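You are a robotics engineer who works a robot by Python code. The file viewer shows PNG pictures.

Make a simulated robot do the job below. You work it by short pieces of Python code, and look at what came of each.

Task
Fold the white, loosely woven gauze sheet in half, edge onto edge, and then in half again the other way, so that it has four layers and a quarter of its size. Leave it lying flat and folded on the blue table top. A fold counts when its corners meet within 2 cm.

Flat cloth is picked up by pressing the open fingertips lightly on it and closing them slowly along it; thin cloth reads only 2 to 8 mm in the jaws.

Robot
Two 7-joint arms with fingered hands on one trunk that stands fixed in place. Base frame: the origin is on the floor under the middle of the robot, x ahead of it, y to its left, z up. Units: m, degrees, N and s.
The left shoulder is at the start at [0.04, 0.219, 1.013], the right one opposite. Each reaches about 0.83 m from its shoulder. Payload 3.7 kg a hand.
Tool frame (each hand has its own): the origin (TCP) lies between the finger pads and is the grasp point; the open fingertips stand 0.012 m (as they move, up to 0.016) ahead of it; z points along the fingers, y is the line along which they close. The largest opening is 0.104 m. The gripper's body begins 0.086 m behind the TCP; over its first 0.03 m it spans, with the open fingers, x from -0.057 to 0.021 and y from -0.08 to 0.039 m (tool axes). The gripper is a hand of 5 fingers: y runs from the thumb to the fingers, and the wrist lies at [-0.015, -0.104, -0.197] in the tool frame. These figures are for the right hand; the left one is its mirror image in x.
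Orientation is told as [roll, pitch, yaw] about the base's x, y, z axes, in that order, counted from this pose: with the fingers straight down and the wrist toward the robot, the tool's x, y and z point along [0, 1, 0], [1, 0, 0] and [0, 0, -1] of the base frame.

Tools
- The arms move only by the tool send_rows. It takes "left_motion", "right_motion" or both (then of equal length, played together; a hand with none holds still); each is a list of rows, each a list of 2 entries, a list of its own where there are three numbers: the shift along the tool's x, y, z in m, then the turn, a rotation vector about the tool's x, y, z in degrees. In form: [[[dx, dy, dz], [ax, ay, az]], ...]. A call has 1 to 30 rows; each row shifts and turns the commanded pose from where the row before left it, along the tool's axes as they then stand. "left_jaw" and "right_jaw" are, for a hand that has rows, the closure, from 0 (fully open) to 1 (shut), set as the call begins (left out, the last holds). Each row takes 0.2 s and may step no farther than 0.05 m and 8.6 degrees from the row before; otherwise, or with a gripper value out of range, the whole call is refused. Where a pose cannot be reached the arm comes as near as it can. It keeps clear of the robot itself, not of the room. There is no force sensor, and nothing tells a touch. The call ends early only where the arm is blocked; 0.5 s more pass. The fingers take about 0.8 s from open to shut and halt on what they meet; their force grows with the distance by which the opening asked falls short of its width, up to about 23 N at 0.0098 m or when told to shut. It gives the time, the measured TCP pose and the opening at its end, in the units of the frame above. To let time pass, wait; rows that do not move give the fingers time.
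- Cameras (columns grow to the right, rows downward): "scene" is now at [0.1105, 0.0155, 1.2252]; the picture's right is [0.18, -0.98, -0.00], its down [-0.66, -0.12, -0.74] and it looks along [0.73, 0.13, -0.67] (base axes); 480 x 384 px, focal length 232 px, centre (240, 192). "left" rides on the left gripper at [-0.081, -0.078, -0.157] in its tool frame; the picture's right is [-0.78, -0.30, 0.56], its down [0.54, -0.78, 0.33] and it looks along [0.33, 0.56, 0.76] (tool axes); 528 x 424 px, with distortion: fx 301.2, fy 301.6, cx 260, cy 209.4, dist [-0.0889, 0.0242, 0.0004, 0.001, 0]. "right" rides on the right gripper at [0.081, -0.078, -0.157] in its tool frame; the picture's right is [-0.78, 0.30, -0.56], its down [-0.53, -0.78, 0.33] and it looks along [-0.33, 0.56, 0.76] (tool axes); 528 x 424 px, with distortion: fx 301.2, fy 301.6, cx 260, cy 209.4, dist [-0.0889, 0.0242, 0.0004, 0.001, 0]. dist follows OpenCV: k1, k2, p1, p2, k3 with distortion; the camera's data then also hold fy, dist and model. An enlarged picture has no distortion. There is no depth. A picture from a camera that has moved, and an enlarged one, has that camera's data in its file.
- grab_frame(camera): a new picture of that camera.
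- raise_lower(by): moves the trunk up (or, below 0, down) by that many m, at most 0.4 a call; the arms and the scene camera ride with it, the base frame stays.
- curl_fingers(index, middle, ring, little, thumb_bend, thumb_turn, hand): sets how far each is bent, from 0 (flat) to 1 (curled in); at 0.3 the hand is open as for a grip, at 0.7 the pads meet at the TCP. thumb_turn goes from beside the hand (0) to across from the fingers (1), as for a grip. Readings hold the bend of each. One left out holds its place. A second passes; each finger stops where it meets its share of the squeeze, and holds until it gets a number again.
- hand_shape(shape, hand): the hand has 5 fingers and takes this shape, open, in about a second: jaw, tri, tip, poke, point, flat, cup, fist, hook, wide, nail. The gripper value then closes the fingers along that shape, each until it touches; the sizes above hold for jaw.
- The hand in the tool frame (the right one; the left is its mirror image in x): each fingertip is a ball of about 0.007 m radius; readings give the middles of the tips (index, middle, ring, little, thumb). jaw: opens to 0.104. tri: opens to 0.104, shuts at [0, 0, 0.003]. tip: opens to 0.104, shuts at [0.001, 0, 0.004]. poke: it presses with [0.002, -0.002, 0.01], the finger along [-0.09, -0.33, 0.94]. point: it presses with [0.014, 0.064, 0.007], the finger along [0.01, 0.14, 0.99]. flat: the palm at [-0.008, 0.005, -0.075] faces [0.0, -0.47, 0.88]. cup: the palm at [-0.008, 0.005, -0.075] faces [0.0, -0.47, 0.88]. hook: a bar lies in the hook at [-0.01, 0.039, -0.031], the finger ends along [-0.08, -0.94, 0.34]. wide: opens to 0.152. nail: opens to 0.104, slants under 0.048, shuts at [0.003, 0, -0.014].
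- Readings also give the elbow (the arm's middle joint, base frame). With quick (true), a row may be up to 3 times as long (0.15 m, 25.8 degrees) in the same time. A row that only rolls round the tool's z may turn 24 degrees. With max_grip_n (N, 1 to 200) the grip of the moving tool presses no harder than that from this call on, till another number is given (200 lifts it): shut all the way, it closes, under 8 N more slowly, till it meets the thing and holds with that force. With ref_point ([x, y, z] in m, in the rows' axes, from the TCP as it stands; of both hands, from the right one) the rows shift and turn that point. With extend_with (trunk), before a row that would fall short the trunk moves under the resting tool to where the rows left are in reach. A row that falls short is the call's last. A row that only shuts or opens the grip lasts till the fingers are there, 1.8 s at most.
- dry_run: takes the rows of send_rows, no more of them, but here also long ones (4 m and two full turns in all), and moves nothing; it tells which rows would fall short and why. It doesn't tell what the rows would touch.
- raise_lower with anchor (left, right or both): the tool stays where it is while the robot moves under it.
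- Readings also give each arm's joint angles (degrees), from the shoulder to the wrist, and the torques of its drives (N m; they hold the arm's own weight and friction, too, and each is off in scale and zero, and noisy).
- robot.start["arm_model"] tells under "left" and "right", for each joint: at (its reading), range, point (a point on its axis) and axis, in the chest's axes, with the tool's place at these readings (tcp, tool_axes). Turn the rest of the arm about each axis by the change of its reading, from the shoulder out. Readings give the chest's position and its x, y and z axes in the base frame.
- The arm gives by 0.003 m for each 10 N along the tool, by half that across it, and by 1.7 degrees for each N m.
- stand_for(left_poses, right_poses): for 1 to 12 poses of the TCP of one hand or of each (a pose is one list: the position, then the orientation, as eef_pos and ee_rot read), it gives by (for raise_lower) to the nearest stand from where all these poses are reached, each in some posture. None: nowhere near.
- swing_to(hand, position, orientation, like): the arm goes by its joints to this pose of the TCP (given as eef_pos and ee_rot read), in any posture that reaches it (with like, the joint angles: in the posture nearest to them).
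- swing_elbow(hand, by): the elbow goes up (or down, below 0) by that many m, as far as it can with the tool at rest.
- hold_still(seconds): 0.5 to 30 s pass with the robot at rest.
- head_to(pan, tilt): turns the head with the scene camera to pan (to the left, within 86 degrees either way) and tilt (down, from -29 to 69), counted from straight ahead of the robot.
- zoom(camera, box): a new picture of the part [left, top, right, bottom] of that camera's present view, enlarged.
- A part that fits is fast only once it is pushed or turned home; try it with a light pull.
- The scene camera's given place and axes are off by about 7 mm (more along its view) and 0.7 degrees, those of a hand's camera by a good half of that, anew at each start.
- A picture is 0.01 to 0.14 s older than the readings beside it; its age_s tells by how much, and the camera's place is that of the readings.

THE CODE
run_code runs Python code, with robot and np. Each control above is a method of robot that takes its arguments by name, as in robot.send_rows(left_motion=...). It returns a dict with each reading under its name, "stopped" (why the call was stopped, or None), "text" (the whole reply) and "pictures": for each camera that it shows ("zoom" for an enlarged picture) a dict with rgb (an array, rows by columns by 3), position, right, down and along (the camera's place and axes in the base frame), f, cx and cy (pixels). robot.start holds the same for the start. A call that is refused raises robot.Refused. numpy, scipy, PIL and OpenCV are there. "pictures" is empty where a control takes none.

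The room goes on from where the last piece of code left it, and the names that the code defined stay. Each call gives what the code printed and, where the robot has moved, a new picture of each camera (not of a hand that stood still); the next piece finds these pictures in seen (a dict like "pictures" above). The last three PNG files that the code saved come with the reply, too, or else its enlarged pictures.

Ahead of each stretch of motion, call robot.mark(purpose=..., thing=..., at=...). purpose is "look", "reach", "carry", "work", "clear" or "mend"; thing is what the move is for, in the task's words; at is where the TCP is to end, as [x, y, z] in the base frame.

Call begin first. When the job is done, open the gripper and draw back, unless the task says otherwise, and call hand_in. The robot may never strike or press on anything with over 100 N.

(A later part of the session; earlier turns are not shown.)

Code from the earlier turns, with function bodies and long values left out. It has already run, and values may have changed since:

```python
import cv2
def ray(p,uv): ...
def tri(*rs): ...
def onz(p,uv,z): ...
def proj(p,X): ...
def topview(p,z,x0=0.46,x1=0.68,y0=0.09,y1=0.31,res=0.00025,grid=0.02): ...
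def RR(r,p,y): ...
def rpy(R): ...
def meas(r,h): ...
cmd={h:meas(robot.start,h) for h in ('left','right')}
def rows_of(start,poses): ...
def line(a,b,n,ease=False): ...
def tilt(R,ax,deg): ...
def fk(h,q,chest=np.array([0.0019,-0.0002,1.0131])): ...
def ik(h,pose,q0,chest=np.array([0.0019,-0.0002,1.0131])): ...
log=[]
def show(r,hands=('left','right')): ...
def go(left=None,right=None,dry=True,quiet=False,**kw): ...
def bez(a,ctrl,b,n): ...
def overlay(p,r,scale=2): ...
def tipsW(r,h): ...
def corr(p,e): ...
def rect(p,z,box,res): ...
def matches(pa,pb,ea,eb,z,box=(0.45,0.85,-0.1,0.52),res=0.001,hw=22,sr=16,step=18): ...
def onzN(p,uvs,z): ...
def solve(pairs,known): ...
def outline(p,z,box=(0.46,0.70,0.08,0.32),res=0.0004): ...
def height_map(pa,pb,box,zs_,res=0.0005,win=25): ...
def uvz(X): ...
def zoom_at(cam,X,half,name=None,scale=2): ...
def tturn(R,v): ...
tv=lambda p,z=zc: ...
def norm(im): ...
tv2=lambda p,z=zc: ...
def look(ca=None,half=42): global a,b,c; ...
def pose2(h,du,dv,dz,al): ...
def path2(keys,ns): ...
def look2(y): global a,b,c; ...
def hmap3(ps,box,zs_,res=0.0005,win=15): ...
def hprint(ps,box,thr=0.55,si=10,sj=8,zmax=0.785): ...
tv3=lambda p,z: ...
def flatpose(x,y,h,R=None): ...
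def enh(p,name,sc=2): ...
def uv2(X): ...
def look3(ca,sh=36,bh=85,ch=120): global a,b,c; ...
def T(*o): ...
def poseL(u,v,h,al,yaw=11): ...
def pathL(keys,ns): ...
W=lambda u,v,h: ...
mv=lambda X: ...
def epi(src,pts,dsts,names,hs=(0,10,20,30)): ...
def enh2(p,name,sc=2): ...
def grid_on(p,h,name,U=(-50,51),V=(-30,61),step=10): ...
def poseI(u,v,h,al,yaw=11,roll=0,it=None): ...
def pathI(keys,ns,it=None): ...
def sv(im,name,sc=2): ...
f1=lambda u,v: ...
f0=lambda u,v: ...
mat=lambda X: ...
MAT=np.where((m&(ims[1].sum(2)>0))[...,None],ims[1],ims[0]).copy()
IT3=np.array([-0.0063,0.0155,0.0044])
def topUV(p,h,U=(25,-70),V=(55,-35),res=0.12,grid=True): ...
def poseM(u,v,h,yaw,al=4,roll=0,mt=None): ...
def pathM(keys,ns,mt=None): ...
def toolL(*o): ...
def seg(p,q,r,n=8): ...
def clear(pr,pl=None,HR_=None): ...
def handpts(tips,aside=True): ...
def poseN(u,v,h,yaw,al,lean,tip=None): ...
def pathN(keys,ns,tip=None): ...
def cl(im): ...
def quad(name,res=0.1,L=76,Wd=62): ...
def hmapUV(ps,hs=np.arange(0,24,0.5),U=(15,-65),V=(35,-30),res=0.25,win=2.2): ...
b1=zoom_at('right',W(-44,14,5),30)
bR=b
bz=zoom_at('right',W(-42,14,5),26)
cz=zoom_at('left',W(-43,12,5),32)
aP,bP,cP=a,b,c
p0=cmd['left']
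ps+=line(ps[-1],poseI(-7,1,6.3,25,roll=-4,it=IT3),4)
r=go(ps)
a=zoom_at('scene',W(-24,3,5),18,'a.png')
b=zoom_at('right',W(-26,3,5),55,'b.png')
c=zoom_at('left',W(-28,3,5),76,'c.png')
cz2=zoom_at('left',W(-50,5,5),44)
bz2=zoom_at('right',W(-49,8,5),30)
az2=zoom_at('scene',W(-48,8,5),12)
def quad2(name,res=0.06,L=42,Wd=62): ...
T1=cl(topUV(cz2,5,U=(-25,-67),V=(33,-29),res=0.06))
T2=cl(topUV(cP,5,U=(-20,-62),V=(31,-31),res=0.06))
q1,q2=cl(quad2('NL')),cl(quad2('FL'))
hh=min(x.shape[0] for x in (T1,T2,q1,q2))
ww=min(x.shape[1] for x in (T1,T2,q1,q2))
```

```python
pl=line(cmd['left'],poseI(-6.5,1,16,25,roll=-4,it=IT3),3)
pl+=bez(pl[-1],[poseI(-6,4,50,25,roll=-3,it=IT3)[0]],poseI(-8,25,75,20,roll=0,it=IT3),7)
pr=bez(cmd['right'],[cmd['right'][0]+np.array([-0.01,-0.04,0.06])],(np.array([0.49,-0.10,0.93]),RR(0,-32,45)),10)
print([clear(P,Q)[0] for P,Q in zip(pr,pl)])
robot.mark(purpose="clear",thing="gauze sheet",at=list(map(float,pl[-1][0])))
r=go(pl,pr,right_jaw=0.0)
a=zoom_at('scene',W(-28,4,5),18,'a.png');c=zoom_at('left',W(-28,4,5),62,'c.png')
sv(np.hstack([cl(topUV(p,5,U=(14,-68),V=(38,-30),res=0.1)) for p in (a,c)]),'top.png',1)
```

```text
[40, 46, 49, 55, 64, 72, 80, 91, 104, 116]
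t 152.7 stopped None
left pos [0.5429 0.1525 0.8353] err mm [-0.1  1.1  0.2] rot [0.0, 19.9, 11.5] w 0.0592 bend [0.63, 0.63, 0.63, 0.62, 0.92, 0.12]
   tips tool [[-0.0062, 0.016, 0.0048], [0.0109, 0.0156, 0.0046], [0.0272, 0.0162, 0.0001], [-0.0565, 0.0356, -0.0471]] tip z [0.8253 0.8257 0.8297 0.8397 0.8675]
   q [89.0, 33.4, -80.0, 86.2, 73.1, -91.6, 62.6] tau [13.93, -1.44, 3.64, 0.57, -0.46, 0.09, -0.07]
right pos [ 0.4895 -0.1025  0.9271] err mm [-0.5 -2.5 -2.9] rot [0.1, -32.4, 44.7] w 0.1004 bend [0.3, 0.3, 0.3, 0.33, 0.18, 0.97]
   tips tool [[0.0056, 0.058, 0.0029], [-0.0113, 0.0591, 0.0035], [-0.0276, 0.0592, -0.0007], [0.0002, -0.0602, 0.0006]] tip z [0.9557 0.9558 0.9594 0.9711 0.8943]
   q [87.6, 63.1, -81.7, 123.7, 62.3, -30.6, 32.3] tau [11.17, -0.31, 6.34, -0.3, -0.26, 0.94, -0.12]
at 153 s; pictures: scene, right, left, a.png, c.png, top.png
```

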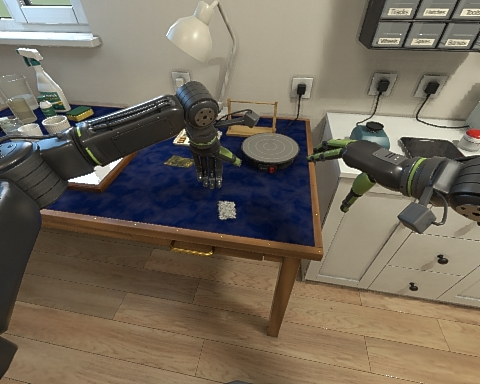

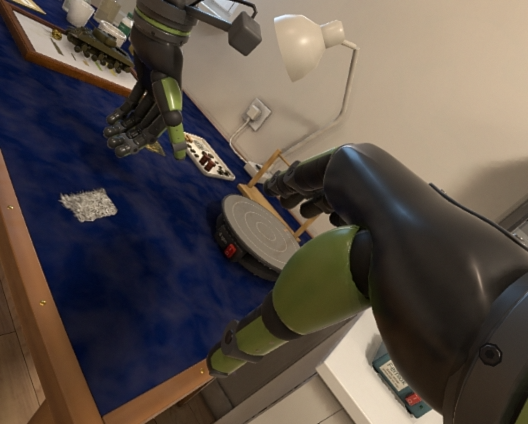

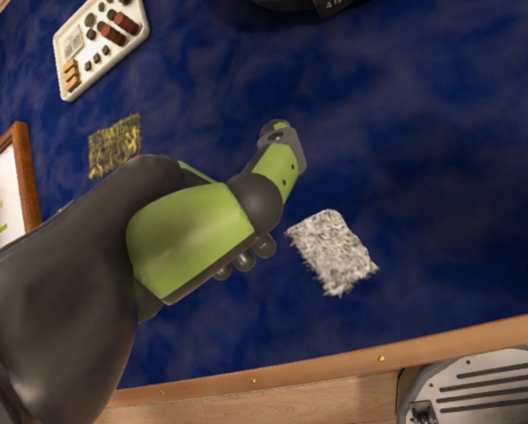

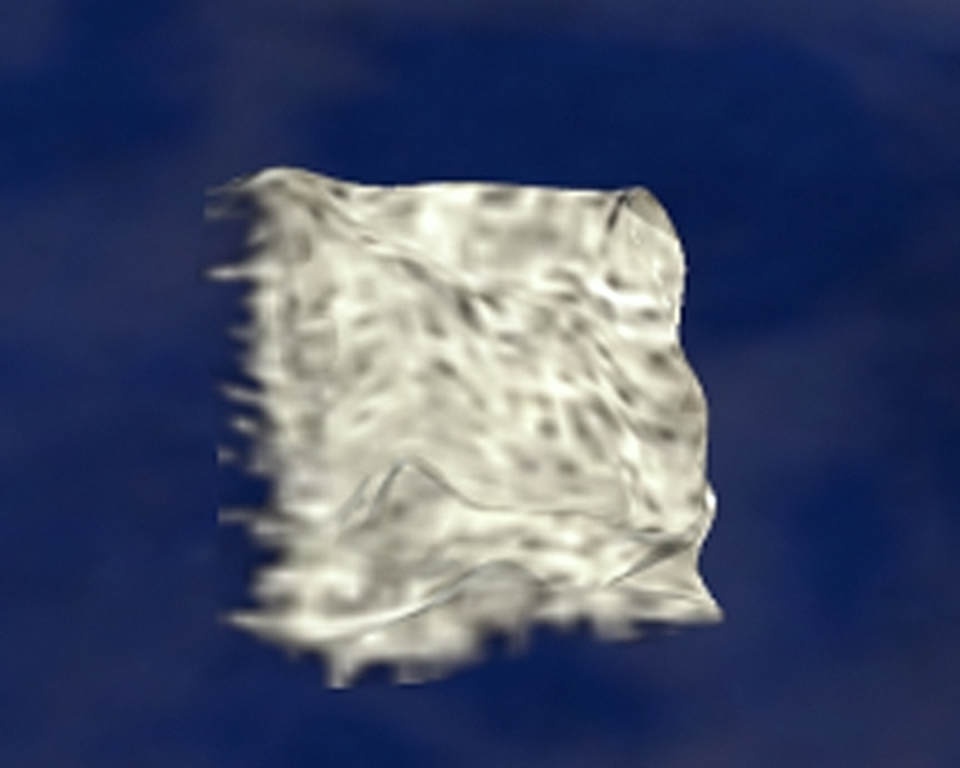

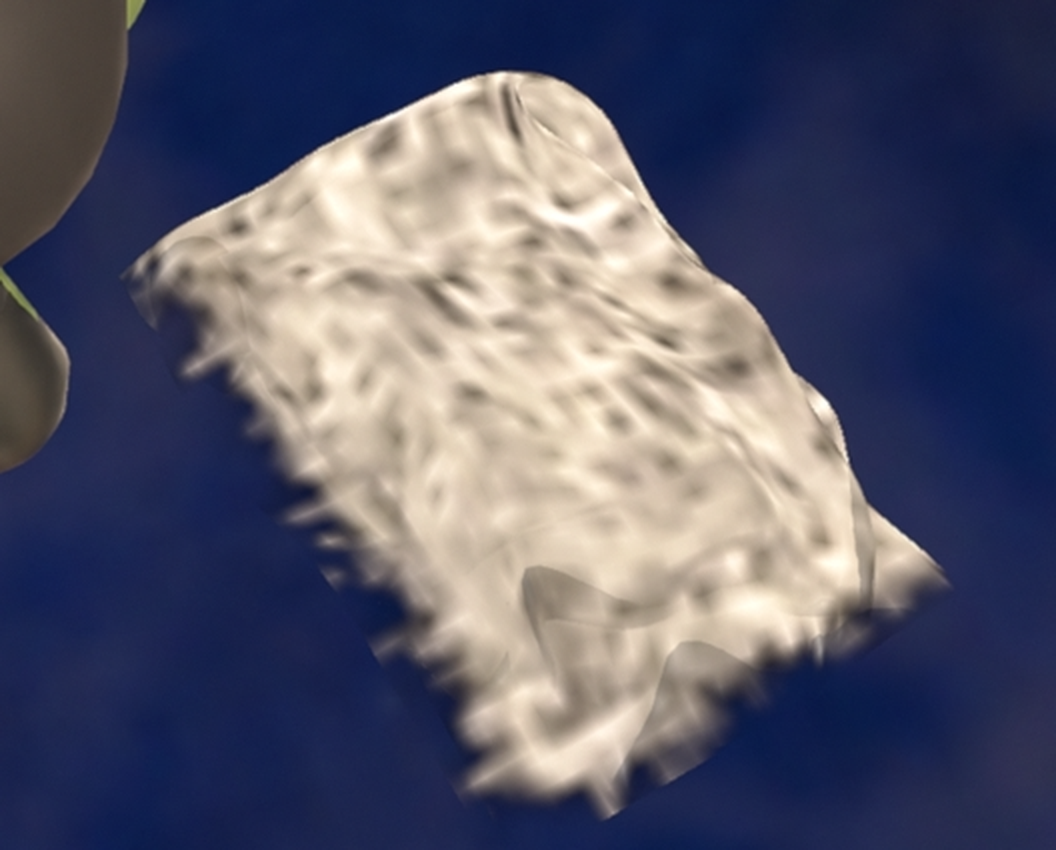

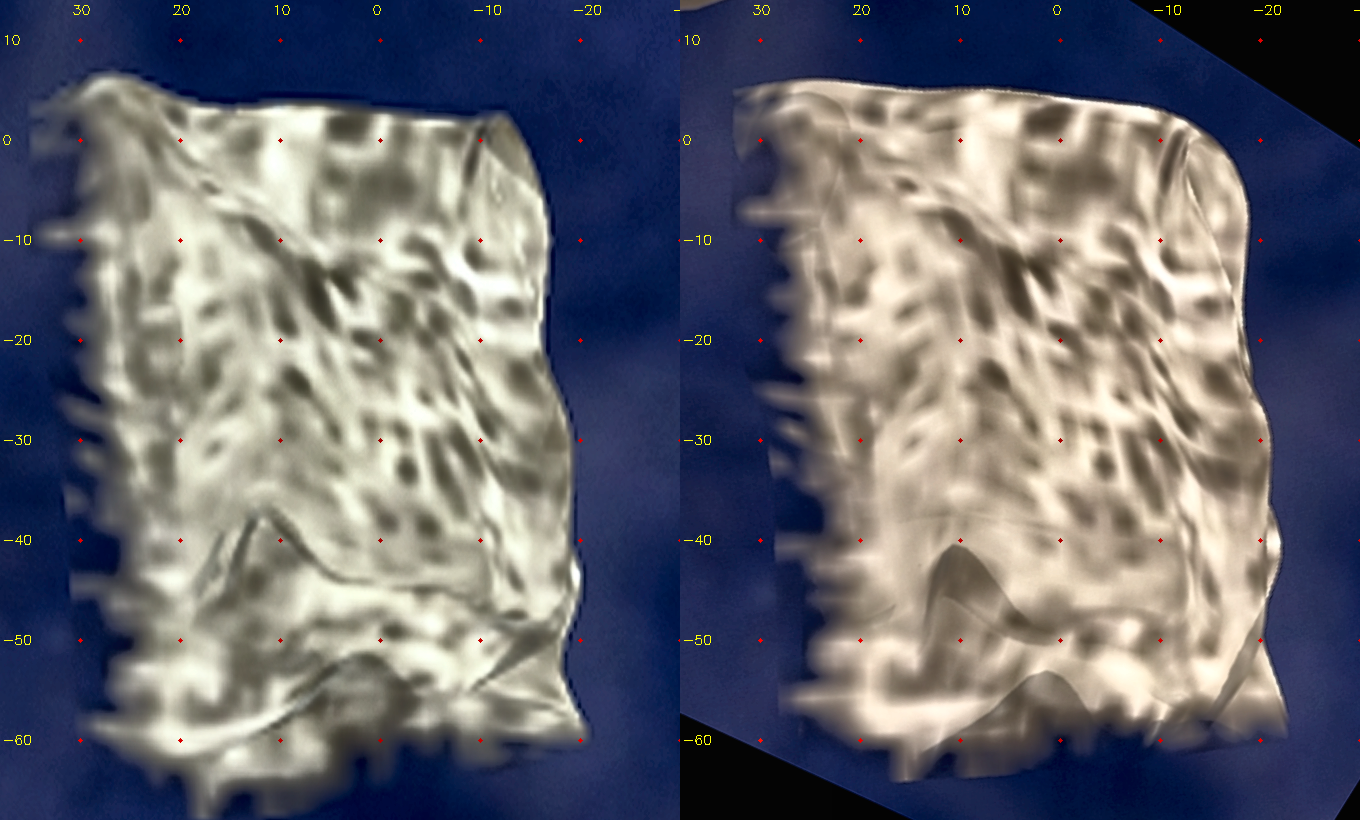

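```python
pl=bez(cmd['left'],[cmd['left'][0]+np.array([-0.01,0.03,0.06])],(np.array([0.49,0.27,0.93]),RR(0,-5,0)),12)
print([clear(cmd['right'],P)[0] for P in pl])
robot.mark(purpose="clear",thing="gauze sheet",at=list(map(float,pl[-1][0])))
r=go(pl,left_jaw=0.0)
a=zoom_at('scene',W(-28,4,5),18,'a.png');b=zoom_at('right',W(-28,4,5),40,'b.png')
s0=robot.start['pictures']['scene'];s1=robot.grab_frame(camera='scene')['pictures']['scene']
sv(np.hstack([s0['rgb'],s1['rgb']]),'d.png',2)
```

```text
[116, 118, 121, 127, 135, 146, 159, 173, 189, 204, 218, 231]
t 155.6 stopped None
left pos [0.4898 0.2705 0.9322] err mm [-0.2  0.5  2.2] rot [0.0, -5.0, 0.4] w 0.1033 bend [0.3, 0.3, 0.3, 0.34, 0.3, 0.97]
   tips tool [[-0.0063, 0.0578, 0.003], [0.0114, 0.0585, 0.0036], [0.0282, 0.0602, -0.0005], [0.0004, -0.0603, 0.0017]] tip z [0.9342 0.9337 0.9379 0.9534 0.9253]
   q [94.3, 65.2, -73.0, 117.5, 68.1, -81.8, 52.0] tau [9.54, -1.91, 3.89, -1.13, -0.63, 0.23, -0.04]
at 156 s; pictures: scene, left, a.png, b.png, d.png
```

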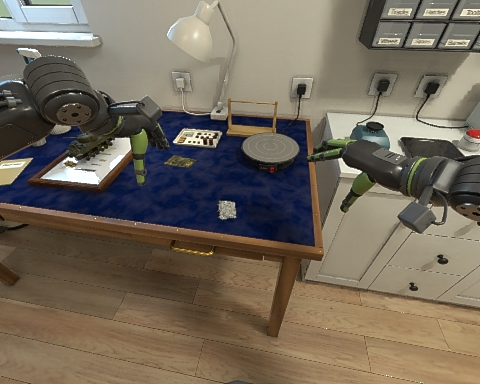

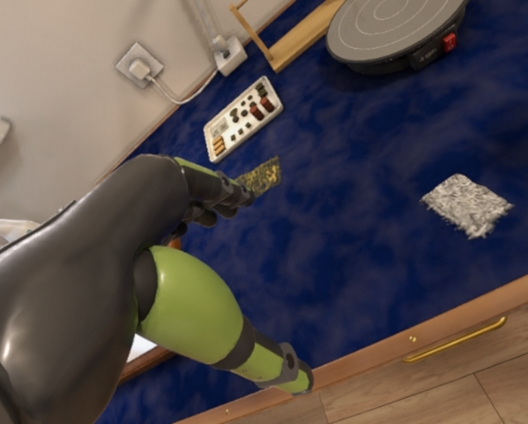

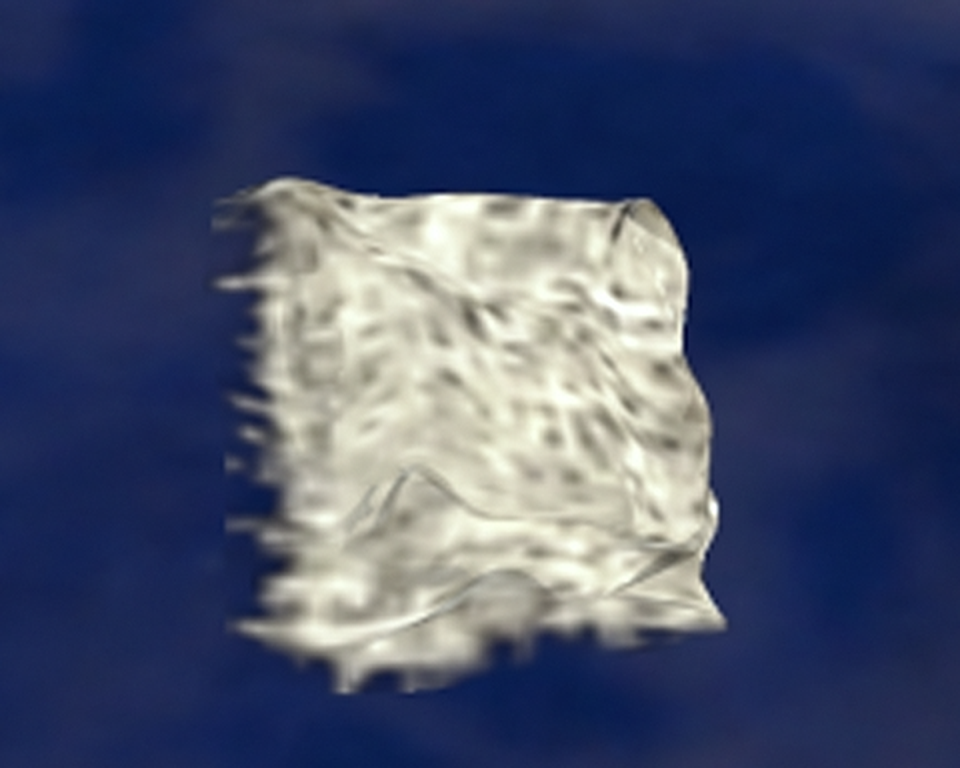

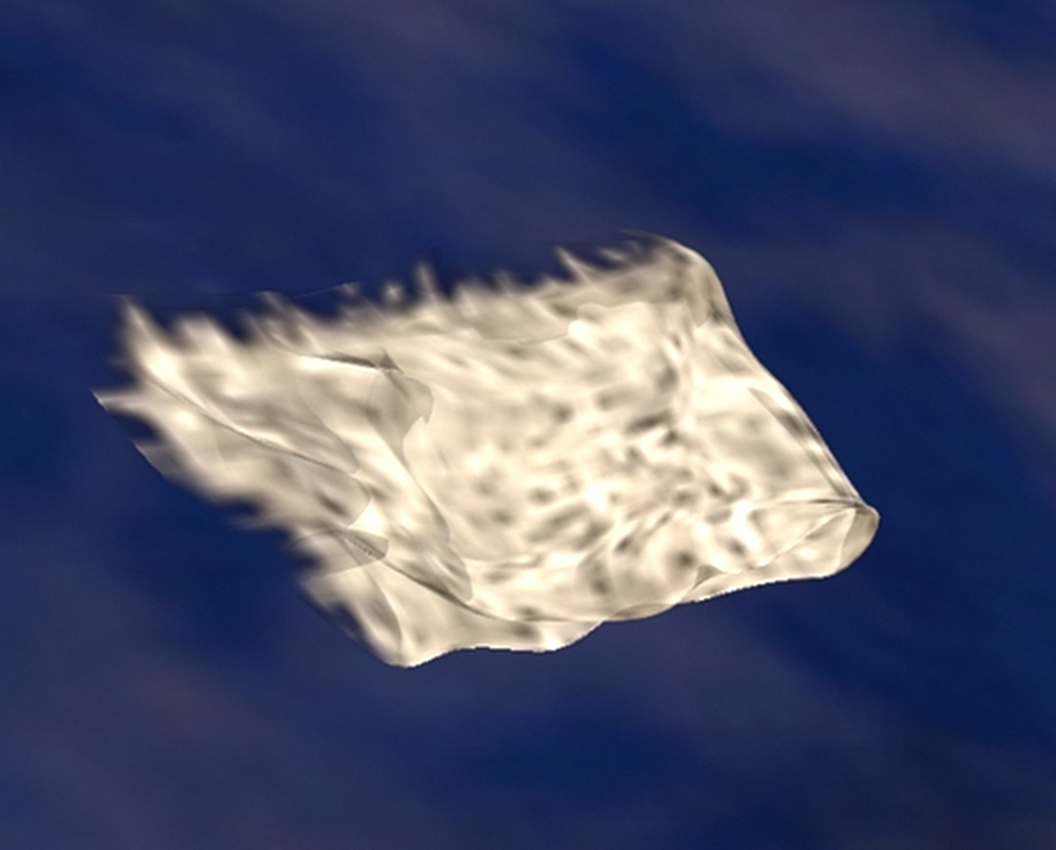

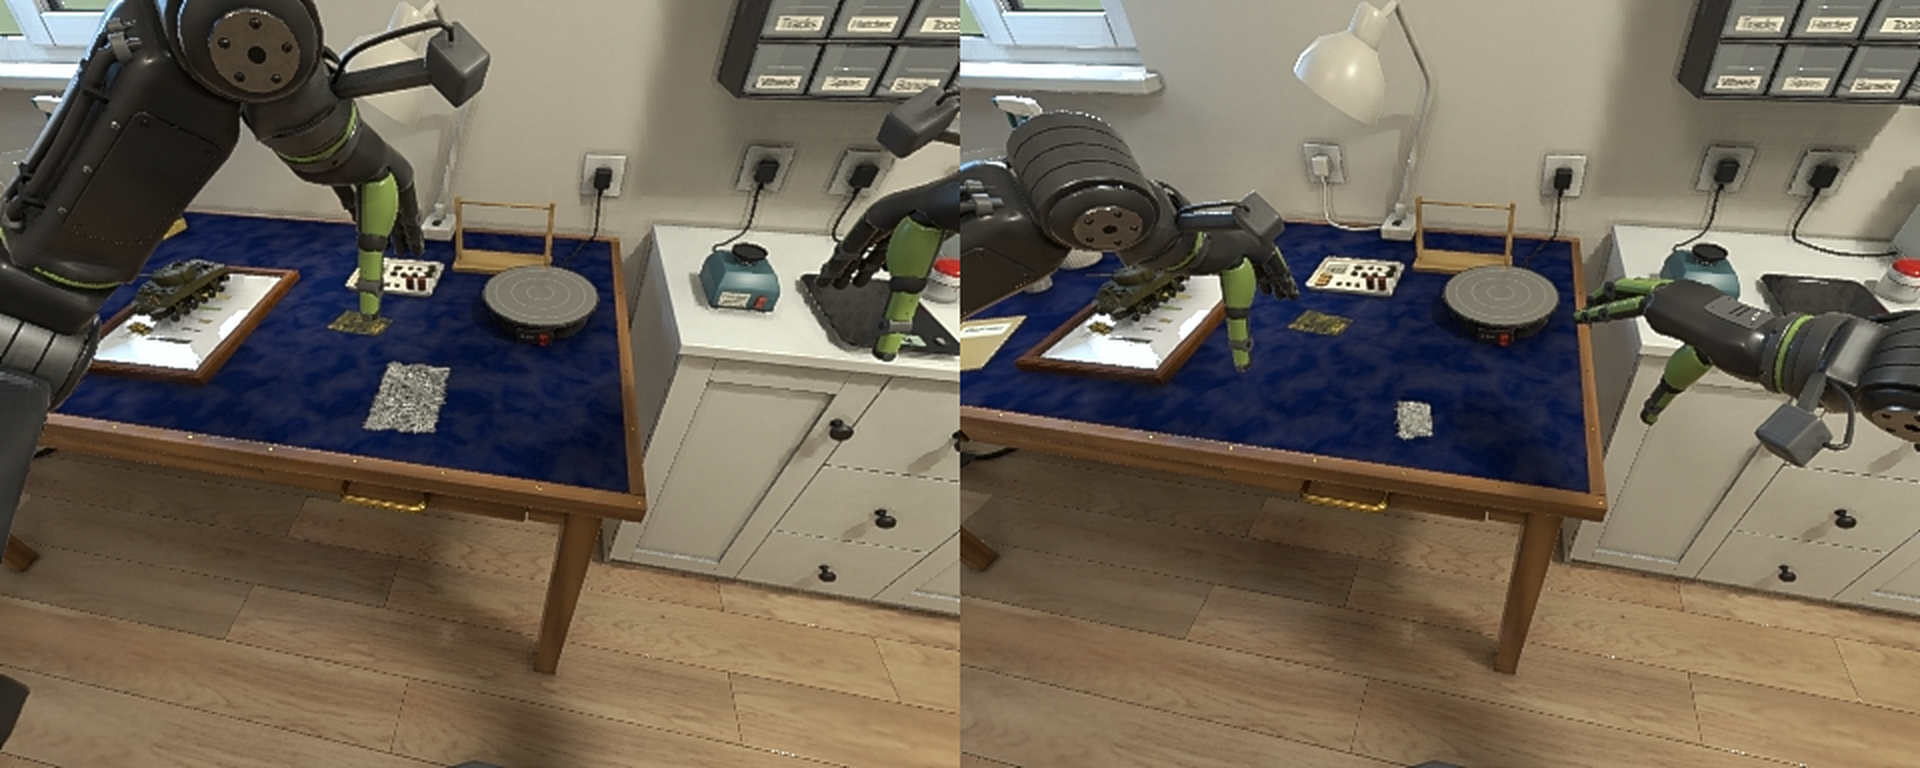

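Request:
hand_in()

```text
Handed in.
```

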